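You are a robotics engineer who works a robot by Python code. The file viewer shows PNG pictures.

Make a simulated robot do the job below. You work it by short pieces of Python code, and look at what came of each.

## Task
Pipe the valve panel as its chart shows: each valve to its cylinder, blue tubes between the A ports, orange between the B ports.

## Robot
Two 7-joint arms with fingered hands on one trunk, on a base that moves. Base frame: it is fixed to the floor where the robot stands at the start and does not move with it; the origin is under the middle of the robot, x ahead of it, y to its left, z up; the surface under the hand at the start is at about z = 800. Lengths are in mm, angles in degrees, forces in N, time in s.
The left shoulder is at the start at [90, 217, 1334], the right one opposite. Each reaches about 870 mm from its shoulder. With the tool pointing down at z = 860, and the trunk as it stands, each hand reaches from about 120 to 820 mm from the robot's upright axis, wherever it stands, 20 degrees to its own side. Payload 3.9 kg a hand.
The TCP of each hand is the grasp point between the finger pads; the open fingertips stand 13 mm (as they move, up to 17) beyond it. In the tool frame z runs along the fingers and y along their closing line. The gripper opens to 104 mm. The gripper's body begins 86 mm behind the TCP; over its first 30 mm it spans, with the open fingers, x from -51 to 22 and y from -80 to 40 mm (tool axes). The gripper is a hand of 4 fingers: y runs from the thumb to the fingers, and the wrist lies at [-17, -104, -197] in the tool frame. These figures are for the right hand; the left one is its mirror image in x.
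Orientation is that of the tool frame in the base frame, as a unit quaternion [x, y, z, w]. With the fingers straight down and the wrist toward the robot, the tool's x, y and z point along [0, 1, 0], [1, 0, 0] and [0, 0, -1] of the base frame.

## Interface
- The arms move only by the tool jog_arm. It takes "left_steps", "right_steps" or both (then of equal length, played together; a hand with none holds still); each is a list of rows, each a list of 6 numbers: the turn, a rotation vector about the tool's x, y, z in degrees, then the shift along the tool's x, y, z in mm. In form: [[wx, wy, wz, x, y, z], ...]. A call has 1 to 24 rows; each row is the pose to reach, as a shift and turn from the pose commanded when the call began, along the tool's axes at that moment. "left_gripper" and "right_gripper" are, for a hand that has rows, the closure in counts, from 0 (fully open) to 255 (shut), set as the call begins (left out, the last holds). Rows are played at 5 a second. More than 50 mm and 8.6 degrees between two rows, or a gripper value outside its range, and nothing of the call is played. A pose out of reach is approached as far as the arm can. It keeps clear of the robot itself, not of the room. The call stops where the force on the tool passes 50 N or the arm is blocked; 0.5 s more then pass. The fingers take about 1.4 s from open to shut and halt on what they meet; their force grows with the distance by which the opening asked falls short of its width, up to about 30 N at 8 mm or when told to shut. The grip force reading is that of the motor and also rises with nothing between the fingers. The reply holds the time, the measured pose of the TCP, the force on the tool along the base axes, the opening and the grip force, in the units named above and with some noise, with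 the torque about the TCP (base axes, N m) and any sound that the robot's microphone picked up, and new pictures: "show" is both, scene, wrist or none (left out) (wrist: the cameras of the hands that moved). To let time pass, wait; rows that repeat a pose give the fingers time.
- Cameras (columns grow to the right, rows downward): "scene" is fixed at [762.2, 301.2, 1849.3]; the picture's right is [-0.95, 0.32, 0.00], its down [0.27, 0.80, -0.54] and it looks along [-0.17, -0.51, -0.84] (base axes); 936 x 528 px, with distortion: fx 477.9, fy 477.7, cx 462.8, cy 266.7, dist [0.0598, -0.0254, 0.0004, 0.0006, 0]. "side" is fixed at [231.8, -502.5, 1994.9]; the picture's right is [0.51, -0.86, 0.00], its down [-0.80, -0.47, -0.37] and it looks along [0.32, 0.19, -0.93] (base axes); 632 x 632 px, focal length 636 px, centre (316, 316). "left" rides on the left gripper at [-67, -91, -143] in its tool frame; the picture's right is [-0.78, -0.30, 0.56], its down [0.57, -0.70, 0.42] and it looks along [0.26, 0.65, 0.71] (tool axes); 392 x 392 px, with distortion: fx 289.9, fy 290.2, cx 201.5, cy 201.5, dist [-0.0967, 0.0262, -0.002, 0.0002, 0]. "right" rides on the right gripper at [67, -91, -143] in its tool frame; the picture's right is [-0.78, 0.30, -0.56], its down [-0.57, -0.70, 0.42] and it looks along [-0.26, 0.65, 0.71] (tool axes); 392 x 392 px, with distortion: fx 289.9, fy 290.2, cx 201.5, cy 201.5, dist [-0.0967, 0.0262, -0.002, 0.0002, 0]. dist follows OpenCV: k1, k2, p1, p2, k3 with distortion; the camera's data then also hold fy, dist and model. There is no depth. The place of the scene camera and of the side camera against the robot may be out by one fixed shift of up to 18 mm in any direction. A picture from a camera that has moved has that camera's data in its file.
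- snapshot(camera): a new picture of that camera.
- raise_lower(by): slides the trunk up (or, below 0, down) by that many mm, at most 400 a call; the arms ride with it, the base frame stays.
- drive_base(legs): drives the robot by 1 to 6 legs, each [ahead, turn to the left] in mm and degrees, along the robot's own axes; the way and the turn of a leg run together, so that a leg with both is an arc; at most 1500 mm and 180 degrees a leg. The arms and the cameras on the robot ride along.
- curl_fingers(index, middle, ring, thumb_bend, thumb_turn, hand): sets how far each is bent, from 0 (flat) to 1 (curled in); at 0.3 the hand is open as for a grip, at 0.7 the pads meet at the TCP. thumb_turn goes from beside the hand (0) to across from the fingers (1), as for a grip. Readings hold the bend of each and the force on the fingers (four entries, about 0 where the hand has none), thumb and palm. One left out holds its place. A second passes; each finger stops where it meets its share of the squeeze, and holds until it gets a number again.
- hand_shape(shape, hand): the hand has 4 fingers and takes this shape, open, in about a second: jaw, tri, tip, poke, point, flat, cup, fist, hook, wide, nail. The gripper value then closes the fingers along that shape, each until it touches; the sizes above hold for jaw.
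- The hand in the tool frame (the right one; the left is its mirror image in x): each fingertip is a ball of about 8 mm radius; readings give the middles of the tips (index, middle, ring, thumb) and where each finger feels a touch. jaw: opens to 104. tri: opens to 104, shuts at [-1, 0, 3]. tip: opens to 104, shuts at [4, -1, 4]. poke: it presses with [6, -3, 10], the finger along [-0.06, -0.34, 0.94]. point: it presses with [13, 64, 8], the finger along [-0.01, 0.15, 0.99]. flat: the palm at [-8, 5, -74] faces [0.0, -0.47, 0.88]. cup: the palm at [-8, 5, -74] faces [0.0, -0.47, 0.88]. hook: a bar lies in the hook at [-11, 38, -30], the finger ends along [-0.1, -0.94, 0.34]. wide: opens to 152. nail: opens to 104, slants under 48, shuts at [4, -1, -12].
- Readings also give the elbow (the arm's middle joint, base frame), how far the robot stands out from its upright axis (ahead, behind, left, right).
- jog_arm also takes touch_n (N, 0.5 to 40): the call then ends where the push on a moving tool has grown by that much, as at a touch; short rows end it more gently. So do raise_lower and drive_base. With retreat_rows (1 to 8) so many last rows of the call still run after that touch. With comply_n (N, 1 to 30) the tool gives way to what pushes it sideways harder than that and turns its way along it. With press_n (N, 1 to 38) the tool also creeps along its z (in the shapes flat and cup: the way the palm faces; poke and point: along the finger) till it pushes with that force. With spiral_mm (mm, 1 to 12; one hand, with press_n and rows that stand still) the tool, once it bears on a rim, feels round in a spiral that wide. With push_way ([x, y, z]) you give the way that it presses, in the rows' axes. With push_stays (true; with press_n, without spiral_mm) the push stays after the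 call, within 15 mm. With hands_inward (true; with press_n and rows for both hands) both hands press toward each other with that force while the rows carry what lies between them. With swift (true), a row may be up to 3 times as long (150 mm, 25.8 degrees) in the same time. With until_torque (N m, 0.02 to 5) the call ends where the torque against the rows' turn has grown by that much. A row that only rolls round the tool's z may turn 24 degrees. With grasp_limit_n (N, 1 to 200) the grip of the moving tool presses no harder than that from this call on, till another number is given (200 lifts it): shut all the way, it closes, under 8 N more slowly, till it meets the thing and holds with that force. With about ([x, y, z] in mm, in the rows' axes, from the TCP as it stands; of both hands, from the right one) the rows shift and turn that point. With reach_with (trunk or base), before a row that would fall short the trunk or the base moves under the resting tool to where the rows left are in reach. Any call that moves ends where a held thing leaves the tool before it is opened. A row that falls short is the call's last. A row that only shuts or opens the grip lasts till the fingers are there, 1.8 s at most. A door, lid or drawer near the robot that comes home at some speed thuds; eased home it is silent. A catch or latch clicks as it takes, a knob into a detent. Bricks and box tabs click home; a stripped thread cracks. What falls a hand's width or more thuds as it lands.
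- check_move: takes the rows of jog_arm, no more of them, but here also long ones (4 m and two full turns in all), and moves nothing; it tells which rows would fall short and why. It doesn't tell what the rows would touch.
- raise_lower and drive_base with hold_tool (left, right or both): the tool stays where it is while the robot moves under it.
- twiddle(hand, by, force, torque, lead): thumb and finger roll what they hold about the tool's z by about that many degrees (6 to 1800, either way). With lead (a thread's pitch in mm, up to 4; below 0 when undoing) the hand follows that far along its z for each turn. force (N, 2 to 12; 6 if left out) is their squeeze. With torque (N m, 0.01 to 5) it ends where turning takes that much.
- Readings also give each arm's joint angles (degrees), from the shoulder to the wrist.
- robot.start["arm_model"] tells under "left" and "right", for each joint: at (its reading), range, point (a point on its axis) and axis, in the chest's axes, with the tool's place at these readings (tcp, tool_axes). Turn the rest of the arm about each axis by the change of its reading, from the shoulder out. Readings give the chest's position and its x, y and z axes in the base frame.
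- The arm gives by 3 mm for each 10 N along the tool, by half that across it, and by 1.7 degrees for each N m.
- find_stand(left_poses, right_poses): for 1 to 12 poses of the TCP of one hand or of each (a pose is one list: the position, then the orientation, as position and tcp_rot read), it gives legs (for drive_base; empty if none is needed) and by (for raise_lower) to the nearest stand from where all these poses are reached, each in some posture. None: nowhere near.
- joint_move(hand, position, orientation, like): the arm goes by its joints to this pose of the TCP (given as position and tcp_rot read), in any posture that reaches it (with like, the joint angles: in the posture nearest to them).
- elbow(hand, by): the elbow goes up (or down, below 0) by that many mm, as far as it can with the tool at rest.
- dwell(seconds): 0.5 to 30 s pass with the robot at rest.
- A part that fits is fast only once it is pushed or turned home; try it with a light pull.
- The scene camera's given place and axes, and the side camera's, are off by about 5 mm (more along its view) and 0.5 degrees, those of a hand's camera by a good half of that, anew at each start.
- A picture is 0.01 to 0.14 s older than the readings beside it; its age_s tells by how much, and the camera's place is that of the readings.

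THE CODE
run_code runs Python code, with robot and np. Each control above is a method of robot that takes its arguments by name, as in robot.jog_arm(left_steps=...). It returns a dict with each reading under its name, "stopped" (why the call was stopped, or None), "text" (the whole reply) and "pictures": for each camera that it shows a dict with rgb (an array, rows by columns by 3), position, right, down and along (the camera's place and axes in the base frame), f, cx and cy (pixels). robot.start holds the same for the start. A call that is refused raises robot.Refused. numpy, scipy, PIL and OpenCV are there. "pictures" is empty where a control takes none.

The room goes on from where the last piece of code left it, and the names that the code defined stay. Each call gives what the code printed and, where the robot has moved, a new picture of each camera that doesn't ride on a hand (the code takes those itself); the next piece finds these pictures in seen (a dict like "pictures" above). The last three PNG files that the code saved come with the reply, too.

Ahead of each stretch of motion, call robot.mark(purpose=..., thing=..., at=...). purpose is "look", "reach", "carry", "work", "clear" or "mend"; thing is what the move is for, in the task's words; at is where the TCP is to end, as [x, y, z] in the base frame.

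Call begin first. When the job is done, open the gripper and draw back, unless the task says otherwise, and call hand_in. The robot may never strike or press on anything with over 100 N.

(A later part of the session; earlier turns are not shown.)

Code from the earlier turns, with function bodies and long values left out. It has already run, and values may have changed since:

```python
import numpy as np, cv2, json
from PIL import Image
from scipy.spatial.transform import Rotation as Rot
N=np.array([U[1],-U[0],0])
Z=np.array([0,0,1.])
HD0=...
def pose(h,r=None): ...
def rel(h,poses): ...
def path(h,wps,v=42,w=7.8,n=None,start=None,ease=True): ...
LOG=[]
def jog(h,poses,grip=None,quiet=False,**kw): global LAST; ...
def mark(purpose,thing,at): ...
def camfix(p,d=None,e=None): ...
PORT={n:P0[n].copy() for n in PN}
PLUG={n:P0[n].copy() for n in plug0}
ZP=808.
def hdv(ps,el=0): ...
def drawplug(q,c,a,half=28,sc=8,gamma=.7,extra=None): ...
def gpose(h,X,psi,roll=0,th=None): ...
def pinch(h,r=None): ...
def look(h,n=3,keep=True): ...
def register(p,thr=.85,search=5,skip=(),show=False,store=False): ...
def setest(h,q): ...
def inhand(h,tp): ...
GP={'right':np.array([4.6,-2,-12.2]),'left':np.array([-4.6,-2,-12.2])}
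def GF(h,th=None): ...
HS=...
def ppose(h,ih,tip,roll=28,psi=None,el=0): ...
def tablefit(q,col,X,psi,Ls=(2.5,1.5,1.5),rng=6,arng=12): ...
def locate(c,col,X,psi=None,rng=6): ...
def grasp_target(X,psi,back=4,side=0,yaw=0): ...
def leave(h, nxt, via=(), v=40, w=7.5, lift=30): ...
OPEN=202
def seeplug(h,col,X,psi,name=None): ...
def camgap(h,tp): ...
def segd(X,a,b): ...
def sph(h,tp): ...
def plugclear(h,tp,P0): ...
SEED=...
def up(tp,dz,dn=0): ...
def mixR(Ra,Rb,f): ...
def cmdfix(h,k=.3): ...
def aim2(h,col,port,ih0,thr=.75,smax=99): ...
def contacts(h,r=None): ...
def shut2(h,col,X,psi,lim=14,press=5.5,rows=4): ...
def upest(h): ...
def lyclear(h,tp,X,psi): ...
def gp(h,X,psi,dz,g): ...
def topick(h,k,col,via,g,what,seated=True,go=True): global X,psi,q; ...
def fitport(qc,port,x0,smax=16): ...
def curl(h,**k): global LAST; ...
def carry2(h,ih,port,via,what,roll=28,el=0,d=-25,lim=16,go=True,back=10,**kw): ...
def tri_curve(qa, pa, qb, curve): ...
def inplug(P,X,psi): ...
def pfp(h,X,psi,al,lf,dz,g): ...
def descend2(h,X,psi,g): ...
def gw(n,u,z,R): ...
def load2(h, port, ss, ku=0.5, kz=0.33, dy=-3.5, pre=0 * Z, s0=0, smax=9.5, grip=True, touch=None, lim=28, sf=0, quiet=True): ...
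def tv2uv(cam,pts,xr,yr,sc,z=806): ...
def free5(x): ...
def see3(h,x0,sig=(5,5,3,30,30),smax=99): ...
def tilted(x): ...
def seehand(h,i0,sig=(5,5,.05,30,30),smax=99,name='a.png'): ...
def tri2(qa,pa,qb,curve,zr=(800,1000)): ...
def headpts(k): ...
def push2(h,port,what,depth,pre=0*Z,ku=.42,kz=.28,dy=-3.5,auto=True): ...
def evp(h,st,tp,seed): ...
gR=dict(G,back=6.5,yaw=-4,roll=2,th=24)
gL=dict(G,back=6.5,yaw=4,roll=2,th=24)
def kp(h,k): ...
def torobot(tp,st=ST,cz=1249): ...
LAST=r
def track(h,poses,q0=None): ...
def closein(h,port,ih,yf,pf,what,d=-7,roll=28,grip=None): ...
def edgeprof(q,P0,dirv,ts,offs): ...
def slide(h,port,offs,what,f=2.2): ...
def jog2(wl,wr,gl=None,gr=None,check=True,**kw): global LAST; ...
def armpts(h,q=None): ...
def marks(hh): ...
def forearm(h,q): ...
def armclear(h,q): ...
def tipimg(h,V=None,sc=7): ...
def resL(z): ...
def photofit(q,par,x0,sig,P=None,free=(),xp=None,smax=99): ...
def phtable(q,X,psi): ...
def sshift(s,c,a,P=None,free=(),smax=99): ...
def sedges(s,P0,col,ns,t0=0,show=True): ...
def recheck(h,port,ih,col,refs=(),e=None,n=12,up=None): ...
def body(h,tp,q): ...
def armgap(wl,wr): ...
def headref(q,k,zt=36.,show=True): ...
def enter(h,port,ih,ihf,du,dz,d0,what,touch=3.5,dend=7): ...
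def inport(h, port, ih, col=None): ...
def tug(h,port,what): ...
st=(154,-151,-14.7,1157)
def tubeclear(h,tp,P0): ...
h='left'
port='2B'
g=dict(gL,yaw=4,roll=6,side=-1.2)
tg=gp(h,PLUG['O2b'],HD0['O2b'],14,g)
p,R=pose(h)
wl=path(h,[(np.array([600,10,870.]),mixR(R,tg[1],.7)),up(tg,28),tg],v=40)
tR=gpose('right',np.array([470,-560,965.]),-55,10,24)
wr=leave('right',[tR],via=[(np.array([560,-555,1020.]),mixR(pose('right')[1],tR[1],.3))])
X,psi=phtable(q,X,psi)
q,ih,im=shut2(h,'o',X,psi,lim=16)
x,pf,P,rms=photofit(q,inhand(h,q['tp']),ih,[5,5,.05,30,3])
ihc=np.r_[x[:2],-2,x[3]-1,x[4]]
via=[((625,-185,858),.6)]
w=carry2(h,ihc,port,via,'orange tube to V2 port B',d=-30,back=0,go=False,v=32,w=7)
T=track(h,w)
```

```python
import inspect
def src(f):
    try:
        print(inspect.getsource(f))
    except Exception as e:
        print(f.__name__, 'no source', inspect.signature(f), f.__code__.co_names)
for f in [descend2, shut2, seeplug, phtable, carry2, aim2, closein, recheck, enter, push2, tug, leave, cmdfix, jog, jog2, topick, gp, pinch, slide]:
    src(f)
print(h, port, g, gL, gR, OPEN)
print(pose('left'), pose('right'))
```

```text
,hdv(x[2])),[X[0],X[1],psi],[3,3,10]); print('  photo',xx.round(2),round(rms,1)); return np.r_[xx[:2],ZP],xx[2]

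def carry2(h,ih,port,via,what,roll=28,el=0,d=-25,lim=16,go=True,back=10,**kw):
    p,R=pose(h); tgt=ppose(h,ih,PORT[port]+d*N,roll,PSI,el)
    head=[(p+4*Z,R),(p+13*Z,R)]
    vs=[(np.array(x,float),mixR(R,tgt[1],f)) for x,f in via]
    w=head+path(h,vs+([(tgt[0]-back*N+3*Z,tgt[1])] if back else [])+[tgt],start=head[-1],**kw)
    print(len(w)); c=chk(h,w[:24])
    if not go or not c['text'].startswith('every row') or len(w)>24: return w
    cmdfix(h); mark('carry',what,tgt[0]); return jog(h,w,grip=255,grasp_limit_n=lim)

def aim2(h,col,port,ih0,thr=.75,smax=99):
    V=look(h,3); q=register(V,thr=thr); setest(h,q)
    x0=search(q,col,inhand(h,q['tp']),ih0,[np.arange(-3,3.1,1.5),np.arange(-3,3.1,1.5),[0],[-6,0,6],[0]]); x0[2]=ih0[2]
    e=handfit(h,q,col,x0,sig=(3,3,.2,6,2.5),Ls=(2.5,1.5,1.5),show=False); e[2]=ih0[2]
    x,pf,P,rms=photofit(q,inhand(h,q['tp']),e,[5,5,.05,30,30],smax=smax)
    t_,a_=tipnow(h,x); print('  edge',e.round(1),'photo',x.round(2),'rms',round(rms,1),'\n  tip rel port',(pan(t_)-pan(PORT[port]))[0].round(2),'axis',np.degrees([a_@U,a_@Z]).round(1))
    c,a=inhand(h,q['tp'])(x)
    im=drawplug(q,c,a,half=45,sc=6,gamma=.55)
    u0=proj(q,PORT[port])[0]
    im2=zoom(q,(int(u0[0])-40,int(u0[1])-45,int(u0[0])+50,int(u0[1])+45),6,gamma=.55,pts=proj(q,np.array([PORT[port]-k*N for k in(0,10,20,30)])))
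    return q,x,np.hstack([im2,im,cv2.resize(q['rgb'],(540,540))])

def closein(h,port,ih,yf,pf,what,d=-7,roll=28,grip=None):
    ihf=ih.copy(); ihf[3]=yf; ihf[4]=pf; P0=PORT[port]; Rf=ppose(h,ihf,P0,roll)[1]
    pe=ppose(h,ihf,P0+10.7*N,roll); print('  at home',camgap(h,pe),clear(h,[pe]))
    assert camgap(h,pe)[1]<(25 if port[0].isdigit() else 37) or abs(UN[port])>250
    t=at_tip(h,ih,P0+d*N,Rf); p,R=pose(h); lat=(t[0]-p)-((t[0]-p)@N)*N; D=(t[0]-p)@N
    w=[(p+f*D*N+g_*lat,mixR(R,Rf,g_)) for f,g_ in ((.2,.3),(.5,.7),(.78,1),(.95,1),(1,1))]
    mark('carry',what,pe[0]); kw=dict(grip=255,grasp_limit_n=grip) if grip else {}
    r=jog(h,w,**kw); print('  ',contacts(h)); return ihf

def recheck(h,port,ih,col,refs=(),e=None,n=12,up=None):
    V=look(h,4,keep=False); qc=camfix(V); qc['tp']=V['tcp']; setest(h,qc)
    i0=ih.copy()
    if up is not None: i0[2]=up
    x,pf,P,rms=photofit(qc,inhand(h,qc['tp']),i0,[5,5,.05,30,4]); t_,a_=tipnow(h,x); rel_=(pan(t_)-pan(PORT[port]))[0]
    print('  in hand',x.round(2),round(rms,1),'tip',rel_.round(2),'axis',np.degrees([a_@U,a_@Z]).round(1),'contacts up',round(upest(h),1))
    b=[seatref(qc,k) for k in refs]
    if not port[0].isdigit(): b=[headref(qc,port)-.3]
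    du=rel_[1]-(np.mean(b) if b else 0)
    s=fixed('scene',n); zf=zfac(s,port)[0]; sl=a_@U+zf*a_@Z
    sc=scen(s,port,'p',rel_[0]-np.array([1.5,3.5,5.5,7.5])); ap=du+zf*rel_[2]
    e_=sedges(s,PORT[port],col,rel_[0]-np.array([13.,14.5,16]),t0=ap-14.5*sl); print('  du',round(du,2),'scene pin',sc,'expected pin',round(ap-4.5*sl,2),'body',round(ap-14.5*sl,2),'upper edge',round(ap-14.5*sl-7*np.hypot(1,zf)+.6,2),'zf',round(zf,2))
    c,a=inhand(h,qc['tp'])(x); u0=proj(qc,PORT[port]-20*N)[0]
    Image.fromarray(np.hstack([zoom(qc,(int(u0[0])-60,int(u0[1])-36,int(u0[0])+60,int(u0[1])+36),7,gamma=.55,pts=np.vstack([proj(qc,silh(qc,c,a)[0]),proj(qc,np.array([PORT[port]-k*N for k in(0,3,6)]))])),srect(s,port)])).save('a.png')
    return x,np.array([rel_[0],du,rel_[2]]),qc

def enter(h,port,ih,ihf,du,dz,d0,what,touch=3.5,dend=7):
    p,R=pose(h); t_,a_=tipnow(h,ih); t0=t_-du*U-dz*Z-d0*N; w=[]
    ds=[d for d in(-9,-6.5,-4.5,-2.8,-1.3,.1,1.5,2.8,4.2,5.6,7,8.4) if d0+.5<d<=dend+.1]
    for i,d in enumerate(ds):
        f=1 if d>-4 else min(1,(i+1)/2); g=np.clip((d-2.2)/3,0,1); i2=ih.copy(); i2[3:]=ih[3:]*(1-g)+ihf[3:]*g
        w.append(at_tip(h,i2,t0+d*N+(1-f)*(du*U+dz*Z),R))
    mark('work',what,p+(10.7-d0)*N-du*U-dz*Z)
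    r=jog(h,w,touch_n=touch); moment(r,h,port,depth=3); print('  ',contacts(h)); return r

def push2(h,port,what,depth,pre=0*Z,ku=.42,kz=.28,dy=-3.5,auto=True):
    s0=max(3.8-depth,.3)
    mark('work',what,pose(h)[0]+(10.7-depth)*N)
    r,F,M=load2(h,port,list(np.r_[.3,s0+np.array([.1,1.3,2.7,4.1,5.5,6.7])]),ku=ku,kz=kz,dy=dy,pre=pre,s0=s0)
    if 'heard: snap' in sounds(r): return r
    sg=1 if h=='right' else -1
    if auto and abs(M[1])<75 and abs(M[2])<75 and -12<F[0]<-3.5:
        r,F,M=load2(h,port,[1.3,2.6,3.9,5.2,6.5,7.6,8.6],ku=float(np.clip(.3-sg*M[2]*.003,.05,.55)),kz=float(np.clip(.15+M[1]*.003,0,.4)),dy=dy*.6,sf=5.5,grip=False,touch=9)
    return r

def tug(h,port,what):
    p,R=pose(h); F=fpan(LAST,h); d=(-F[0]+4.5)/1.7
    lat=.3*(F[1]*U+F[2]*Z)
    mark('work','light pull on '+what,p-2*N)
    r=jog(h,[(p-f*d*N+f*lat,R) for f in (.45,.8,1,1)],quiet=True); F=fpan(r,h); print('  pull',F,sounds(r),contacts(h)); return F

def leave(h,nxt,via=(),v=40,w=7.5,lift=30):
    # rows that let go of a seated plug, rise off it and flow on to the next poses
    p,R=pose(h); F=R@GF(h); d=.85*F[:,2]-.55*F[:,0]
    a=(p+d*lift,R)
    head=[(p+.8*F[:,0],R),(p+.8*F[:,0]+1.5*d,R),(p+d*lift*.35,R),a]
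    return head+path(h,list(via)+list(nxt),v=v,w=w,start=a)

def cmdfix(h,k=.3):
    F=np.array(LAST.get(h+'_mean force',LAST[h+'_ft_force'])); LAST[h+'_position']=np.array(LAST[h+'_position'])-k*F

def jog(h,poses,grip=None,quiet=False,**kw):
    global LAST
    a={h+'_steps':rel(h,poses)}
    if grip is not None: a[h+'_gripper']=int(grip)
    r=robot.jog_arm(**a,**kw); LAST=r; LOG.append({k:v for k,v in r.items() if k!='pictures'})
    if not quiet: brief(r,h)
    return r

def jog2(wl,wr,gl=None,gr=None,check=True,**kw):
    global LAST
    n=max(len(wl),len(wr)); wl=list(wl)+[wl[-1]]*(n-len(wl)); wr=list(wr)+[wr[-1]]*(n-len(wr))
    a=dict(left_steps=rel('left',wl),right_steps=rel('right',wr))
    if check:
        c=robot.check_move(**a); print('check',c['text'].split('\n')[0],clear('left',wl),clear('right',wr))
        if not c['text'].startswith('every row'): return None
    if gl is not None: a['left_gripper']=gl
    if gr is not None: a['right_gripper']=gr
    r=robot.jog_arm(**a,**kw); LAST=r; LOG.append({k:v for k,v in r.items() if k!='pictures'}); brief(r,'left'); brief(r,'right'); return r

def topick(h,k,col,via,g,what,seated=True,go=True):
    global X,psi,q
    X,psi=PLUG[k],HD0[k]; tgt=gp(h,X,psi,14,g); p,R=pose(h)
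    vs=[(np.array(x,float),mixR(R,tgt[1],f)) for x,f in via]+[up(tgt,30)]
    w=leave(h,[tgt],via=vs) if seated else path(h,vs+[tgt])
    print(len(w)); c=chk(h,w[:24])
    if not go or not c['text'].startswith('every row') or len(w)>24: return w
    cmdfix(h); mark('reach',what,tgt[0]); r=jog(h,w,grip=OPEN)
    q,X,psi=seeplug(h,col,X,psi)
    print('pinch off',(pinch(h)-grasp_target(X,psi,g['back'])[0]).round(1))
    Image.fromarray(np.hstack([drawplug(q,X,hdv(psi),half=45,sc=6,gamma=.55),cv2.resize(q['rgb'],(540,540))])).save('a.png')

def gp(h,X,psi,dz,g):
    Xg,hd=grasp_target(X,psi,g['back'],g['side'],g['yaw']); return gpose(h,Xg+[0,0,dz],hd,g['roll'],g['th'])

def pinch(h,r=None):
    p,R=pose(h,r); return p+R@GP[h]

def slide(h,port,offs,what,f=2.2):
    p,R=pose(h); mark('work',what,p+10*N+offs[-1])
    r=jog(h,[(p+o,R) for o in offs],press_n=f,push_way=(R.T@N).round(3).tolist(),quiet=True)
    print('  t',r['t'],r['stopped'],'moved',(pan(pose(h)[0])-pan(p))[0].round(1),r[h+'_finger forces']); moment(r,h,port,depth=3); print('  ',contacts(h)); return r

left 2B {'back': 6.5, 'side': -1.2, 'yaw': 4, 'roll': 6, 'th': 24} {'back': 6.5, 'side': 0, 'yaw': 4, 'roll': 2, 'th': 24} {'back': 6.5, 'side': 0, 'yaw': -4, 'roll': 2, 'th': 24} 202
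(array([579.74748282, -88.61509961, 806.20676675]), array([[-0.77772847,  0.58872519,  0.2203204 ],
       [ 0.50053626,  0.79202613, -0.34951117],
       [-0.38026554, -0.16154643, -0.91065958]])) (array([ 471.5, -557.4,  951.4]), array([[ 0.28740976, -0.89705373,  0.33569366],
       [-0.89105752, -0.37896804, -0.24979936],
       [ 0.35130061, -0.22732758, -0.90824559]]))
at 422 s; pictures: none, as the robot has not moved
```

```python
V=look(h,3); q=register(V,thr=.85); setest(h,q)
print(X,psi,pinch(h),ZP)
im=drawplug(q,X,hdv(psi),half=45,sc=6,gamma=.55)
Image.fromarray(np.hstack([im,cv2.resize(q['rgb'],(540,540))])).save('a.png')
print(LOG[-2]['text'][1450:])
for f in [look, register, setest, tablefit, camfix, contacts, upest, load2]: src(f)
```

```text
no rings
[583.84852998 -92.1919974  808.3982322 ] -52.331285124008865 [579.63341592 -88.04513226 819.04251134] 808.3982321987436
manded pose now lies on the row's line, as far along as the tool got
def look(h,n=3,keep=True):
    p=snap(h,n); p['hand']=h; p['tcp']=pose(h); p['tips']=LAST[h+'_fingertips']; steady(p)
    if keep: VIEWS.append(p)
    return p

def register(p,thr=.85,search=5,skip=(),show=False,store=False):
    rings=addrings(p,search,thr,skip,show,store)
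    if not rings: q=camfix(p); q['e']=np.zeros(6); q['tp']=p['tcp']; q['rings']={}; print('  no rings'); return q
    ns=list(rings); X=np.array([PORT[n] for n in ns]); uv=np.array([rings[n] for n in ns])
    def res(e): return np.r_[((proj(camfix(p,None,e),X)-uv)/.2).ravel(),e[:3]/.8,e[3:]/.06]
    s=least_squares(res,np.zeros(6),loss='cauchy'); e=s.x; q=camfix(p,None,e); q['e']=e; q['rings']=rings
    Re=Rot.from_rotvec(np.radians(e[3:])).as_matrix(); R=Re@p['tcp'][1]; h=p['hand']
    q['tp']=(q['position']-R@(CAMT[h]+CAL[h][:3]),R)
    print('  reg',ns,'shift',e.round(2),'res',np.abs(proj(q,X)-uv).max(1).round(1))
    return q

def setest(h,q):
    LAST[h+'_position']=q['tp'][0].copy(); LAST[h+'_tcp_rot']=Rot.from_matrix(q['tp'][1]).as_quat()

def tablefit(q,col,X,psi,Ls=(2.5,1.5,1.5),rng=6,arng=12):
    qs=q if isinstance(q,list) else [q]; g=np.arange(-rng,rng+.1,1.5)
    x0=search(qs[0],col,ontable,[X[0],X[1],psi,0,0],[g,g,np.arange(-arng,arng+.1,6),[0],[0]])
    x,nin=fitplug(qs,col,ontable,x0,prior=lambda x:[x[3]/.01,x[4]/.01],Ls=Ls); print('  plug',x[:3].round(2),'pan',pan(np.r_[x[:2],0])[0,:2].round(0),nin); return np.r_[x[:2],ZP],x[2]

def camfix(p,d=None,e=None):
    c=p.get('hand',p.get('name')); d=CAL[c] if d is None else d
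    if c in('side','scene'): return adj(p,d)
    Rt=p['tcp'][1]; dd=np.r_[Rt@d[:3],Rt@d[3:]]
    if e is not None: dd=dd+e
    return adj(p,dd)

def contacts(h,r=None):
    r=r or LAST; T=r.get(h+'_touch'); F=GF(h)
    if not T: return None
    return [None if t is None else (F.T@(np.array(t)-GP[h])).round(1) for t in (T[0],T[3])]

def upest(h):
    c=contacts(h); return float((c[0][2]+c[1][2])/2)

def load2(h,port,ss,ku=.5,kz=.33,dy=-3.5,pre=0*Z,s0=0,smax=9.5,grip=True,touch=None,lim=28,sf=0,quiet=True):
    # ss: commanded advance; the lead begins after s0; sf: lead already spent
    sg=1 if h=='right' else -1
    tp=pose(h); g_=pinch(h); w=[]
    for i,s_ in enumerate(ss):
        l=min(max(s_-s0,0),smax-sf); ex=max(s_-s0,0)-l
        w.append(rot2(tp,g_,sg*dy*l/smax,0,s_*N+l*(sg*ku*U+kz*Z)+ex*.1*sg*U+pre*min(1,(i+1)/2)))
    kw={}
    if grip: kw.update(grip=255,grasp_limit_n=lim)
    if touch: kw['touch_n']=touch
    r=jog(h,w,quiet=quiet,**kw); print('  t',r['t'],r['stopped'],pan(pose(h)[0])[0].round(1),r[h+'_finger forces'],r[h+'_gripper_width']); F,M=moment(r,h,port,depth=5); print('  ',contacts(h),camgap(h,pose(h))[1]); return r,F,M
at 422 s; pictures: a.png
```

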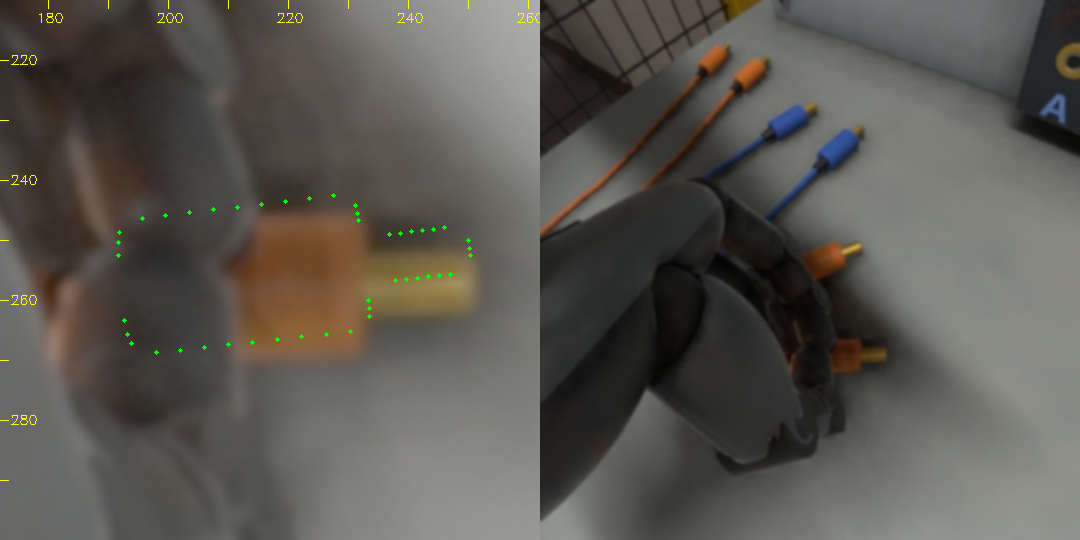

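```python
X,psi=np.array([582.6,-93.2,ZP]),-59.
tg=gp(h,X,psi,14,g); p,R=pose(h)
mark('mend','orange tube plug for V2 B',tg[0])
r=jog(h,[(p+3*Z,R),(tg[0]+0.5*Z,mixR(R,tg[1],.6)),tg,tg],grip=OPEN)
q,X,psi=seeplug(h,'o',X,psi); X,psi=phtable(q,X,psi)
print('pinch off',(pinch(h)-grasp_target(X,psi,g['back'],g['side'])[0]).round(1), LAST['left_fingertips'])
Image.fromarray(np.hstack([drawplug(q,X,hdv(psi),half=45,sc=6,gamma=.55),cv2.resize(q['rgb'],(540,540))])).save('a.png')
```

```text
t=423.1 stop=None left pos=[577.2 -88.9 808.2] pan=[-173.6  182.7  808.2] F=[0.1, 0.8, -0.5] T=[0.0, 0.01, 0.02] w=20.5 gf=0.0 ff=[0.0, 0.0, 0.0, 0.1, 0.0, 0.0]
   tips [-9.1, 17.4, -12.6] [-0.7, -19.5, -12.7] q [88.4, 64.8, -113.0, 135.2, -138.4, 77.5, -6.4] chest z 1157.4
   extra {"left joints allow a turn about the tool's z of": [30.0, -320.0]}
  reg ['1A'] shift [-0.11  0.92 -0.16  0.    0.    0.01] res [0.]
  plug [581.85 -92.25 -57.6 ] pan [-169.  180.] [29]
  photo [581.99 -92.59 -57.69] 1.2
pinch off [ 0.2  0.2 11.9] [[-9.1, 17.4, -12.6], [11.1, -2.7, -45.9], [30.1, -7.1, -54.5], [-0.7, -19.5, -12.7]]
at 423 s; pictures: scene, side, a.png
```

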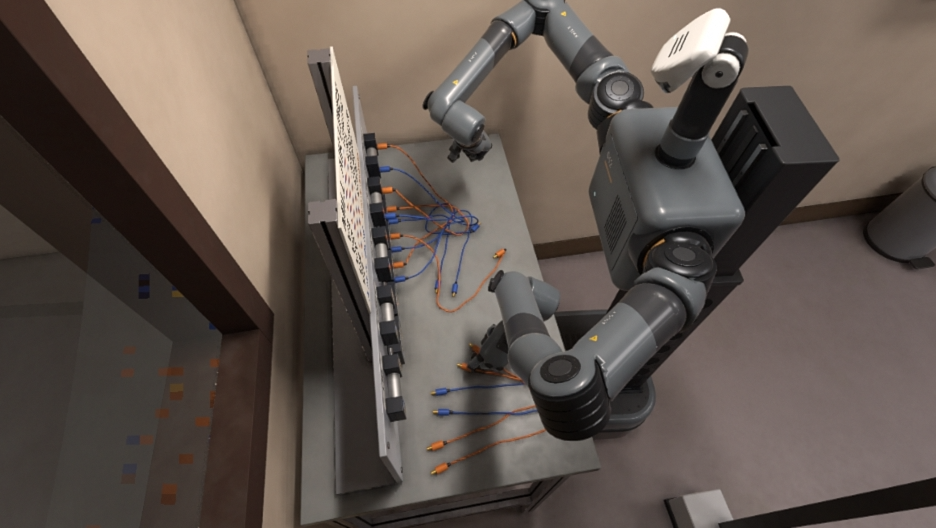

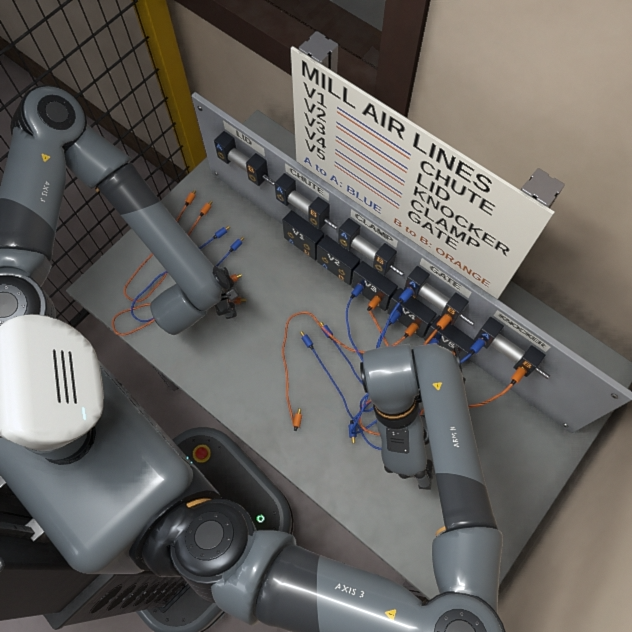

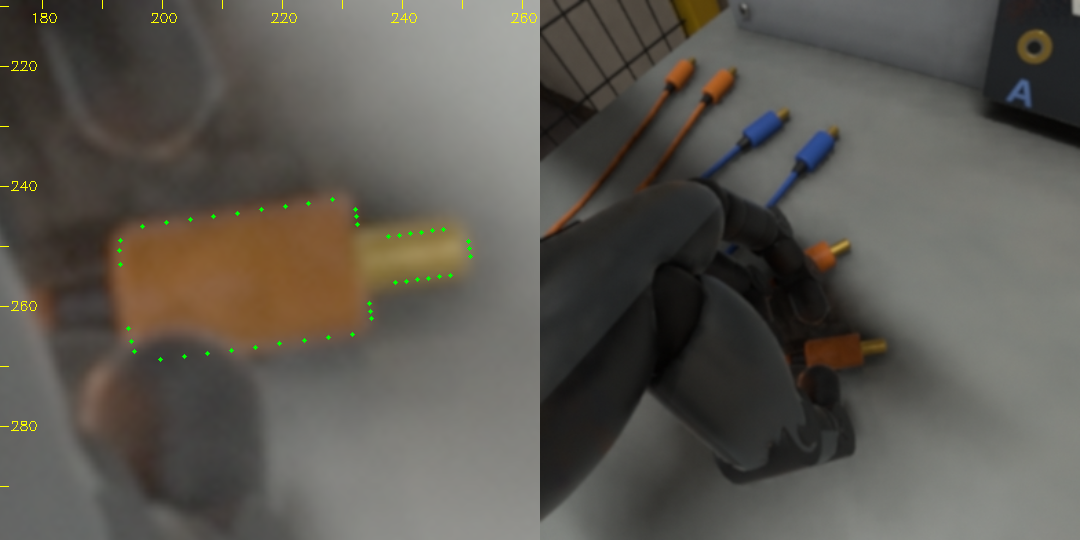

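```python
mark('reach','orange tube plug for V2 B',gp(h,X,psi,0,g)[0])
r=descend2(h,X,psi,g)
if pinch(h)[2]-ZP<2:
    q,ih,im=shut2(h,'o',X,psi,lim=16)
    Image.fromarray(np.hstack([im,cv2.resize(q['rgb'],(540,540))])).save('a.png')
else:
    print(r['text'])
```

```text
t=424.9 stop=stopped in row 6 (left hand): the force on the tool changed by as much as was asked; the commanded pose now lies on the row's line, as far along as the tool got left pos=[578.2 -88.  798.3] pan=[-172.8  183.7  798.3] F=[-1.1, 0.1, 1.2] T=[0.01, -0.02, -0.01] w=21.7 gf=0.1 ff=[1.0, 0.0, 0.1, 0.0, 0.1, 0.0]
   tips [-9.1, 17.4, -12.6] [0.3, -18.6, -13.3] q [86.8, 63.3, -113.0, 133.8, -139.4, 78.0, -5.0] chest z 1157.4
   extra {'left_touch': [[-4.6, 20.7, -5.2], None, None, None], "left joints allow a turn about the tool's z of": [30.0, -320.0], 'stopped in row 6 (left hand)': "the force on the tool changed by as much as was asked; the commanded pose now lies on the row's line, as far along as the tool got"}
   pinch height 3.1 off [0.5 0. ] [[-4.6, 20.7, -5.2], None, None, None]
t: 424.9
left_position: [578.2, -88.0, 798.3]
left_tcp_rot: [0.336, 0.919, -0.142, 0.15]
left_ft_force: [-1.1, 0.1, 1.2]
left_wrist_torque: [0.01, -0.02, -0.01]
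left_gripper_width: 21.7
left_grip_force: 0.1
left_shape: nail
left_bend: [0.72, 0.93, 0.95, 0.5, 1.0]
left_finger forces: [1.0, 0.0, 0.1, 0.0, 0.1, 0.0]
left_fingertips: [[-9.1, 17.4, -12.6], [11.1, -2.7, -45.9], [30.1, -7.1, -54.5], [0.3, -18.6, -13.3]]
left_touch: [[-4.6, 20.7, -5.2], -, -, -]
left_joint angles: [86.8, 63.3, -113.0, 133.8, -139.4, 78.0, -5.0]
left_elbow: [560.7, 160.0, 1209.7]
right_position: [471.8, -557.3, 951.4]
right_tcp_rot: [0.802, -0.557, 0.214, 0.007]
right_ft_force: [0.1, -0.2, 1.3]
right_wrist_torque: [0.06, 0.02, 0.0]
right_gripper_width: 22.6
right_grip_force: 0.0
right_shape: nail
right_bend: [0.72, 0.93, 0.95, 0.5, 1.0]
right_finger forces: [0.0, 0.0, 0.0, 0.0, 0.0, 0.0]
right_fingertips: [[9.2, 18.5, -12.5], [-11.3, -3.0, -46.1], [-30.6, -6.6, -54.4], [0.1, -20.3, -14.1]]
right_joint angles: [82.7, 87.5, -85.6, 121.0, -94.2, 104.1, 20.4]
right_elbow: [240.1, -661.0, 1238.4]
left joints allow a turn about the tool's z of: [30.0, -320.0]
trunk travel left (down, up): [-610.0, 330.0]
robot x, y, heading: [153.9, -151.7, -14.7]
stands out: [498.0, 241.0, 482.0, 549.0]
chest position: [154.2, -150.7, 1157.4]
chest axes: [[0.9656, -0.2601, 0.0], [0.2601, 0.9656, 0.0001], [0.0, -0.0001, 1.0]]
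stopped in row 6 (left hand): the force on the tool changed by as much as was asked; the commanded pose now lies on the row's line, as far along as the tool got
at 425 s; pictures: scene, side
```

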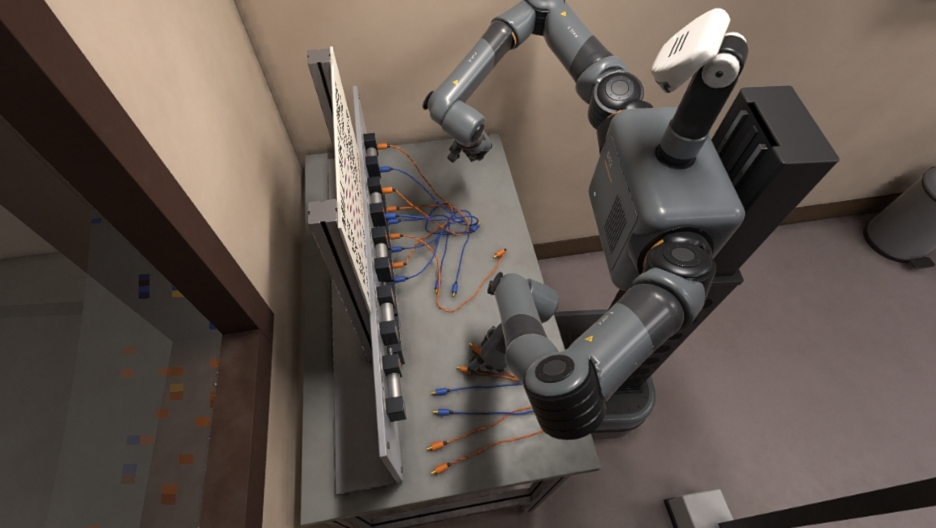

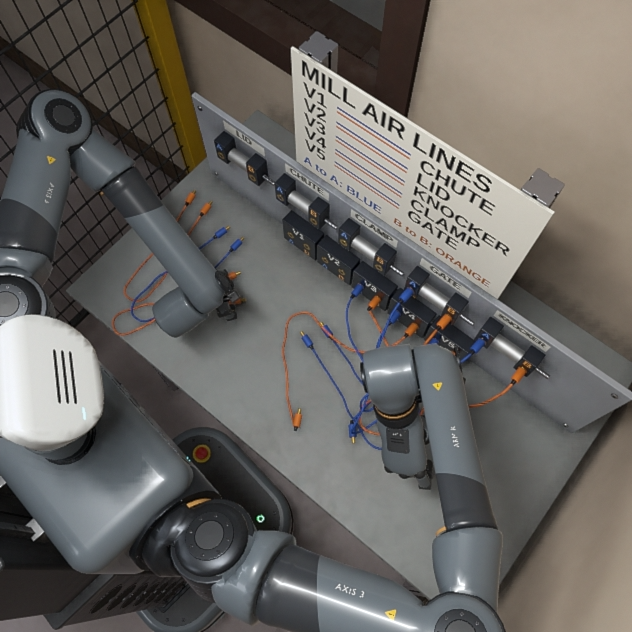

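```python
p,R=pose(h); print(p+R@np.array(LAST['left_touch'][0]), [ (p+R@np.array(t)).round(1) for t in LAST['left_fingertips']])
V=look(h,2); q=register(V,thr=.85); print(q['tp'][0]-p)
X2,psi2=phtable(q,X,psi)
Image.fromarray(np.hstack([drawplug(q,X2,hdv(psi2),half=45,sc=6,gamma=.55),cv2.resize(q['rgb'],(540,540))])).save('a.png')
```

```text
[594.28101    -73.57143876 801.44765593] [array([594.1, -75.9, 810.4]), array([560. , -67. , 836.6]), array([541.7, -56.2, 838.1]), array([563.3, -96.7, 813.3])]
  reg ['1A'] shift [-0.24  0.42 -1.09  0.    0.01  0.01] res [0.]
[-0.22426728  1.28142128 -1.65837252]
  photo [582.34 -92.05 -56.97] 1.4
at 425 s; pictures: a.png
```

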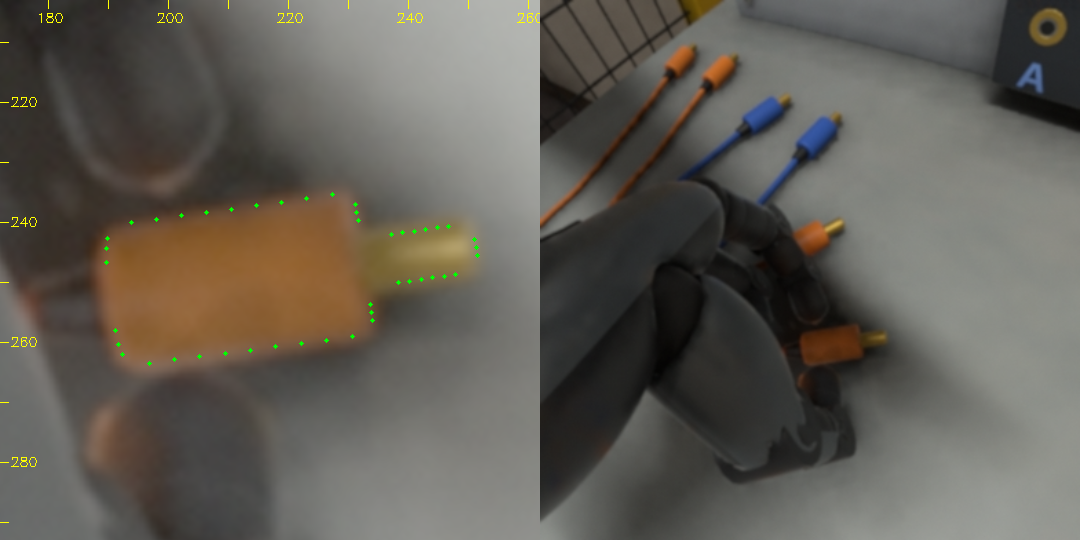

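```python
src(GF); print(GP)
for hh in('right','left'):
  for i,r in enumerate(LOG):
    if hh+'_position' not in r or not r.get(hh+'_touch'): continue
    p=np.array(r[hh+'_position']); R=Rot.from_quat(r[hh+'_tcp_rot']).as_matrix()
    if p[2]<803 and r[hh+'_grip_force']>8 and (i==0 or LOG[i-1].get(hh+'_grip_force',0)<3):
        F=R@GF(hh); T=r[hh+'_touch']
        print(hh,r['t'],'pinch z',round((p+R@GP[hh])[2]-ZP,1),'roll',round(np.degrees(np.arcsin(F[2,1])),1),'w',r[hh+'_gripper_width'],[None if t is None else round((p+R@np.array(t))[2]-ZP,1) for t in(T[0],T[3])],contacts(hh,r),[round((p+R@np.array(r[hh+'_fingertips'][k]))[2]-ZP,1) for k in(0,3)], 'before: pinch z',round(pinch(hh,LOG[i-1])[2]-ZP,1))
for rl in(6,4,2):
    print(rl,robot.check_move(left_steps=rel('left',[gp(h,X,psi,1,dict(g,roll=rl))]))['text'][:120])
```

```text
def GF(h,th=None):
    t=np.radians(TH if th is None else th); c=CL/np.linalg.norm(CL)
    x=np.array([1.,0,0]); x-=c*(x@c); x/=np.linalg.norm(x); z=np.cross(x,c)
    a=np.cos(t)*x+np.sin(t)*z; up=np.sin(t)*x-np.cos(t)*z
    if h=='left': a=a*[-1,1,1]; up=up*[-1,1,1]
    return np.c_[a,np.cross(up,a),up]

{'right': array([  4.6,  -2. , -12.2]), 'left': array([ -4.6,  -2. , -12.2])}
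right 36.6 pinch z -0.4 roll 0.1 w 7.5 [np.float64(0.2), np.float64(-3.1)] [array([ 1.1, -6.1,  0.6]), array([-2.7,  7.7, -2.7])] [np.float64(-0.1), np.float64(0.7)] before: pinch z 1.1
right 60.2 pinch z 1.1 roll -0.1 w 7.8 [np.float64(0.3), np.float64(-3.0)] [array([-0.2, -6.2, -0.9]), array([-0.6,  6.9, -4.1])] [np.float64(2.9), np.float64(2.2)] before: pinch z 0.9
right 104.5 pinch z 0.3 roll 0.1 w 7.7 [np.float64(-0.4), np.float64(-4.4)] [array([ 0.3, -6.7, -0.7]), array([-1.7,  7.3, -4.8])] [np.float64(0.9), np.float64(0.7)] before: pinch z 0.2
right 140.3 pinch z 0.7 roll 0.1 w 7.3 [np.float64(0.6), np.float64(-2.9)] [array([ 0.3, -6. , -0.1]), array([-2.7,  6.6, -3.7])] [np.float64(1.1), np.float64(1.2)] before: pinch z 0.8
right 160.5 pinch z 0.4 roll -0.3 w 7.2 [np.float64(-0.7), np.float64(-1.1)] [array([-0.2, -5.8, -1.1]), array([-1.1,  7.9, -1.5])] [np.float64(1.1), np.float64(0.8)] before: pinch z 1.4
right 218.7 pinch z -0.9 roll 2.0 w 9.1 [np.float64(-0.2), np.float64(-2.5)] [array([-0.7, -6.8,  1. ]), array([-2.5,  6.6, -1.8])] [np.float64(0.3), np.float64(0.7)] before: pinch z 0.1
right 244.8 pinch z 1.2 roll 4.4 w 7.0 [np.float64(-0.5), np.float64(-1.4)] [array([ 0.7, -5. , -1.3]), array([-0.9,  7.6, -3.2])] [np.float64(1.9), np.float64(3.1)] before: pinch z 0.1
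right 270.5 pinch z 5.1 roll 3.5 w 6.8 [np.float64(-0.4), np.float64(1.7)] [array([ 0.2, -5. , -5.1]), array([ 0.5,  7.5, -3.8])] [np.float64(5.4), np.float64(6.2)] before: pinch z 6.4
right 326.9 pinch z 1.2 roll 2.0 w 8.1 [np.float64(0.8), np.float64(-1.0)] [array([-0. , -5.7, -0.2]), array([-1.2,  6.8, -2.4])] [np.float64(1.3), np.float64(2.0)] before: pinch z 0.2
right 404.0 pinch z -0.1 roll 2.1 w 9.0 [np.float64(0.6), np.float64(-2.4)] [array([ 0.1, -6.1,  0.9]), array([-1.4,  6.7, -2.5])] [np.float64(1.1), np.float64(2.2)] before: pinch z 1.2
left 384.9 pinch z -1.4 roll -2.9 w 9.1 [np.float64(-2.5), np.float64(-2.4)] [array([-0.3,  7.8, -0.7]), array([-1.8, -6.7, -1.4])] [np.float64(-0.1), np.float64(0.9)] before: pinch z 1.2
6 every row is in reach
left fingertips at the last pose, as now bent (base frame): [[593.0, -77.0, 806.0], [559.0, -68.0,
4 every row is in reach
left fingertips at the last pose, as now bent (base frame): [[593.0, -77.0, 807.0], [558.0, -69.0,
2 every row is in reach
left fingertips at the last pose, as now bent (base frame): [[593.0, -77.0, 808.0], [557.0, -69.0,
at 425 s; pictures: scene, side
```

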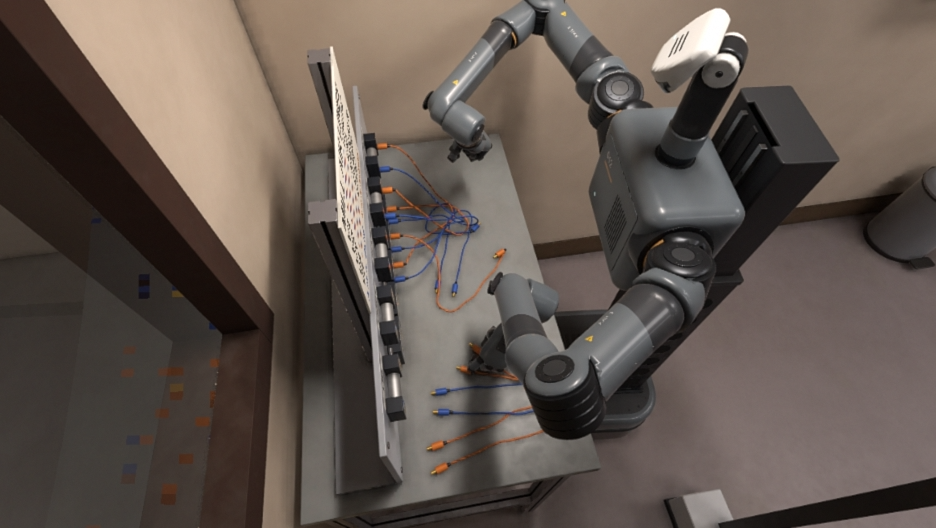

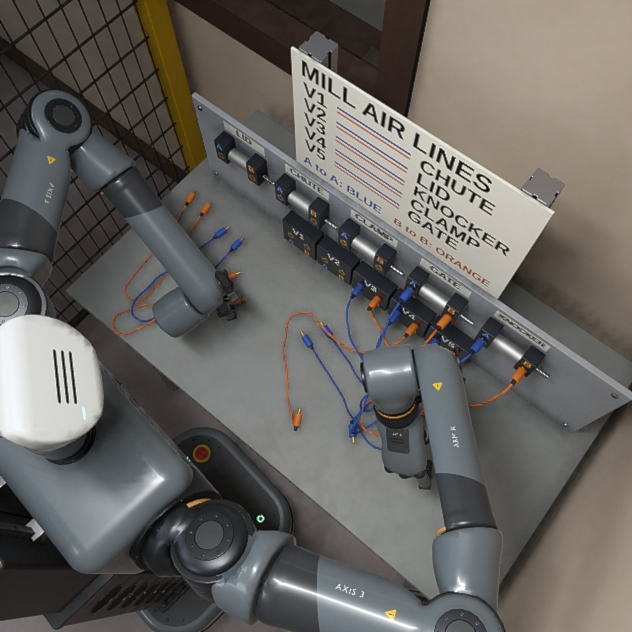

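```python
setest(h,q); X,psi=X2,psi2
q,ih,im=shut2(h,'o',X,psi,lim=16)
x,pf,P,rms=photofit(q,inhand(h,q['tp']),ih,[5,5,.05,30,.5]); print(x.round(2),rms, pinch(h)[2]-ZP)
Image.fromarray(np.hstack([im,cv2.resize(q['rgb'],(540,540))])).save('a.png')
```

```text
t=427.1 stop=None left pos=[577.6 -87.8 795.3] pan=[-173.4  183.8  795.3] F=[0.5, -0.1, 5.3] T=[0.02, 0.04, 0.01] w=7.3 gf=15.8 ff=[15.9, 0.0, 0.1, 0.0, 14.8, 0.0]
   tips [-8.4, 8.3, -13.5] [1.0, -13.6, -14.3] q [86.5, 63.1, -113.1, 133.6, -139.7, 77.9, -4.8] chest z 1157.5
   extra {'left_mean force': [0.43, -0.15, 4.85], 'left_touch': [[-4.7, 4.6, -11.6], None, None, [-0.8, -8.6, -12.4]], 'right_mean force': [0.27, -0.3, -0.11], "left joints allow a turn about the tool's z of": [30.0, -320.0]}
  plug [579.93 -93.49 -60.07] pan [-170.  179.] [27]
  gripped [ 5.93 -2.66  0.24 -6.12  0.39] [array([-1. ,  6.5, -0.9]), array([-2.1, -7.3, -1. ])]
[ 6.31 -2.65  0.24 -7.42 -0.38] 1.2609677596723214 -0.407772472747979
at 427 s; pictures: scene, side, a.png
```

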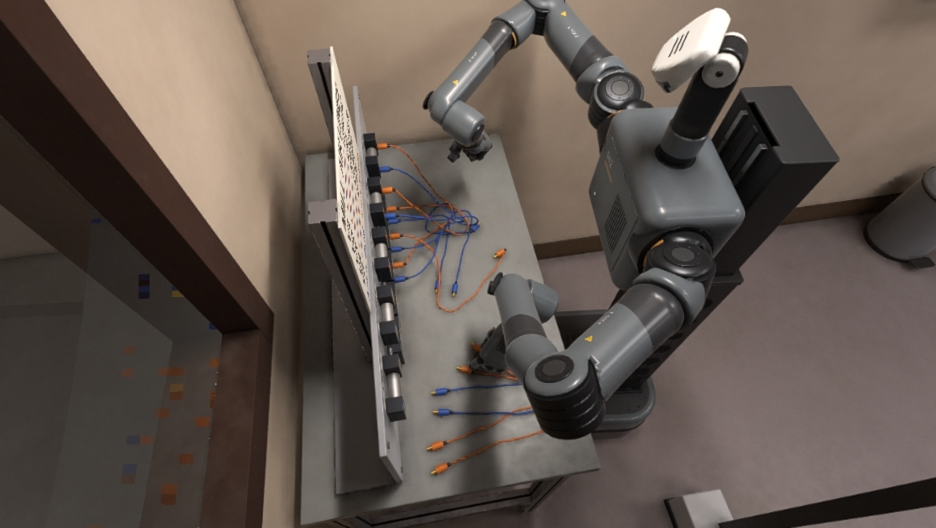

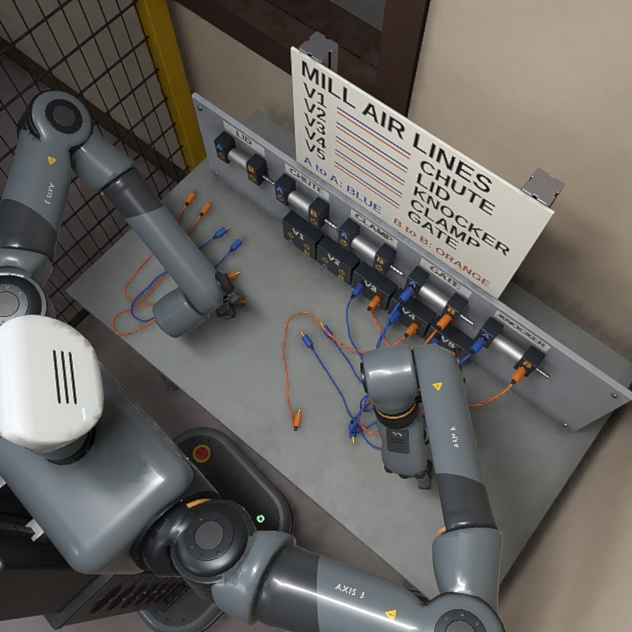

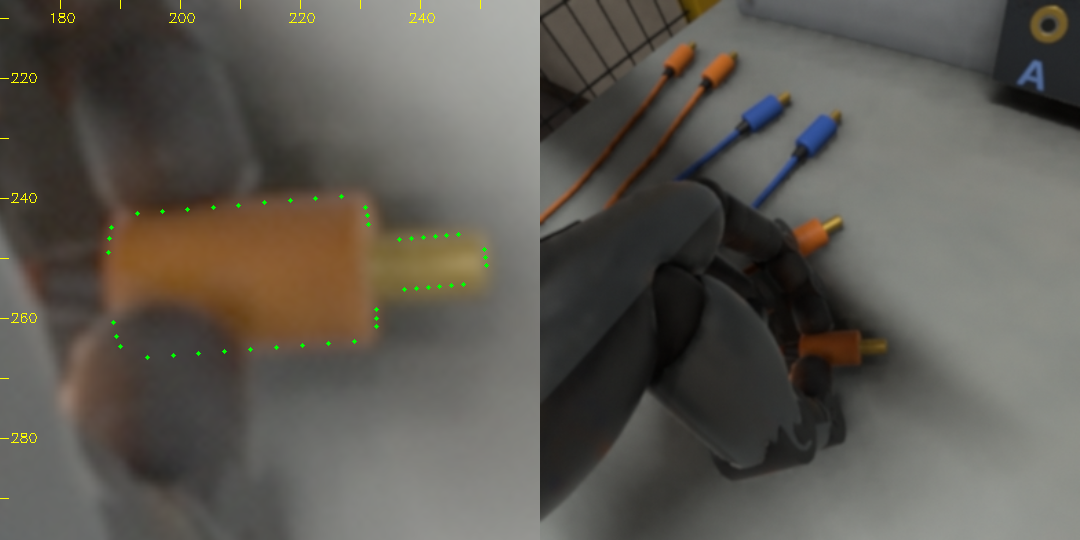

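```python
ih=x.copy(); ih[2]=.75*upest(h)-.5-1.0; ih[1]=-1.2; print(ih)
r=carry2(h,ih,port,[((625,-185,858),.6)],'orange tube to V2 port B',d=-30,back=0,v=32,w=7)
print(contacts(h))
q,ih2,im=aim2(h,'o',port,ih,thr=.7); Image.fromarray(im).save('a.png')
```

```text
[ 6.30735799 -1.2        -2.2125     -7.42225173 -0.3843472 ]
12
check: every row is in reach
left fingertips at the last pose, as now bent (base frame): [[669.0, -238.0, 852.0], [638.0, -235.0, 890.0], [618.0, -241.0, 893.0], [665.0, -259.0, 862.0]] ('table', (np.float64(0.8), 0, 0), 'panel', (np.float64(27.2), 11, 18))
t=430.0 stop=None left pos=[ 668.4 -251.6  846.1] pan=[-58.7  35.8 846.1] F=[0.4, 0.1, 0.1] T=[0.0, 0.01, 0.0] w=4.4 gf=8.0 ff=[8.6, 0.0, 0.0, 0.0, 7.8, 0.0]
   tips [-8.2, 8.3, -11.2] [0.9, -13.7, -12.9] q [83.0, 41.4, -88.6, 91.7, -100.5, 82.0, 15.4] chest z 1157.5
   extra {'left_touch': [[-5.2, 3.4, -9.4], None, None, [-0.4, -8.1, -10.3]], "left joints allow a turn about the tool's z of": [120.0, -330.0]}
[array([ 0.6,  5.5, -2.6]), array([-1.7, -6.8, -3.1])]
  reg ['1A', '1B', '2A', '2B'] shift [ 0.93  0.71 -0.19  0.   -0.01 -0.01] res [0.5 0.1 0.1 0. ]
  edge [  5.9  -2.2  -2.2 -12.   -0.1] photo [  6.52  -1.61  -2.21 -11.73  -3.57] rms 1.1 
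  tip rel port [-28.42  -0.87   0.4 ] axis [-5.3 -1. ]
at 430 s; pictures: scene, side, a.png
```

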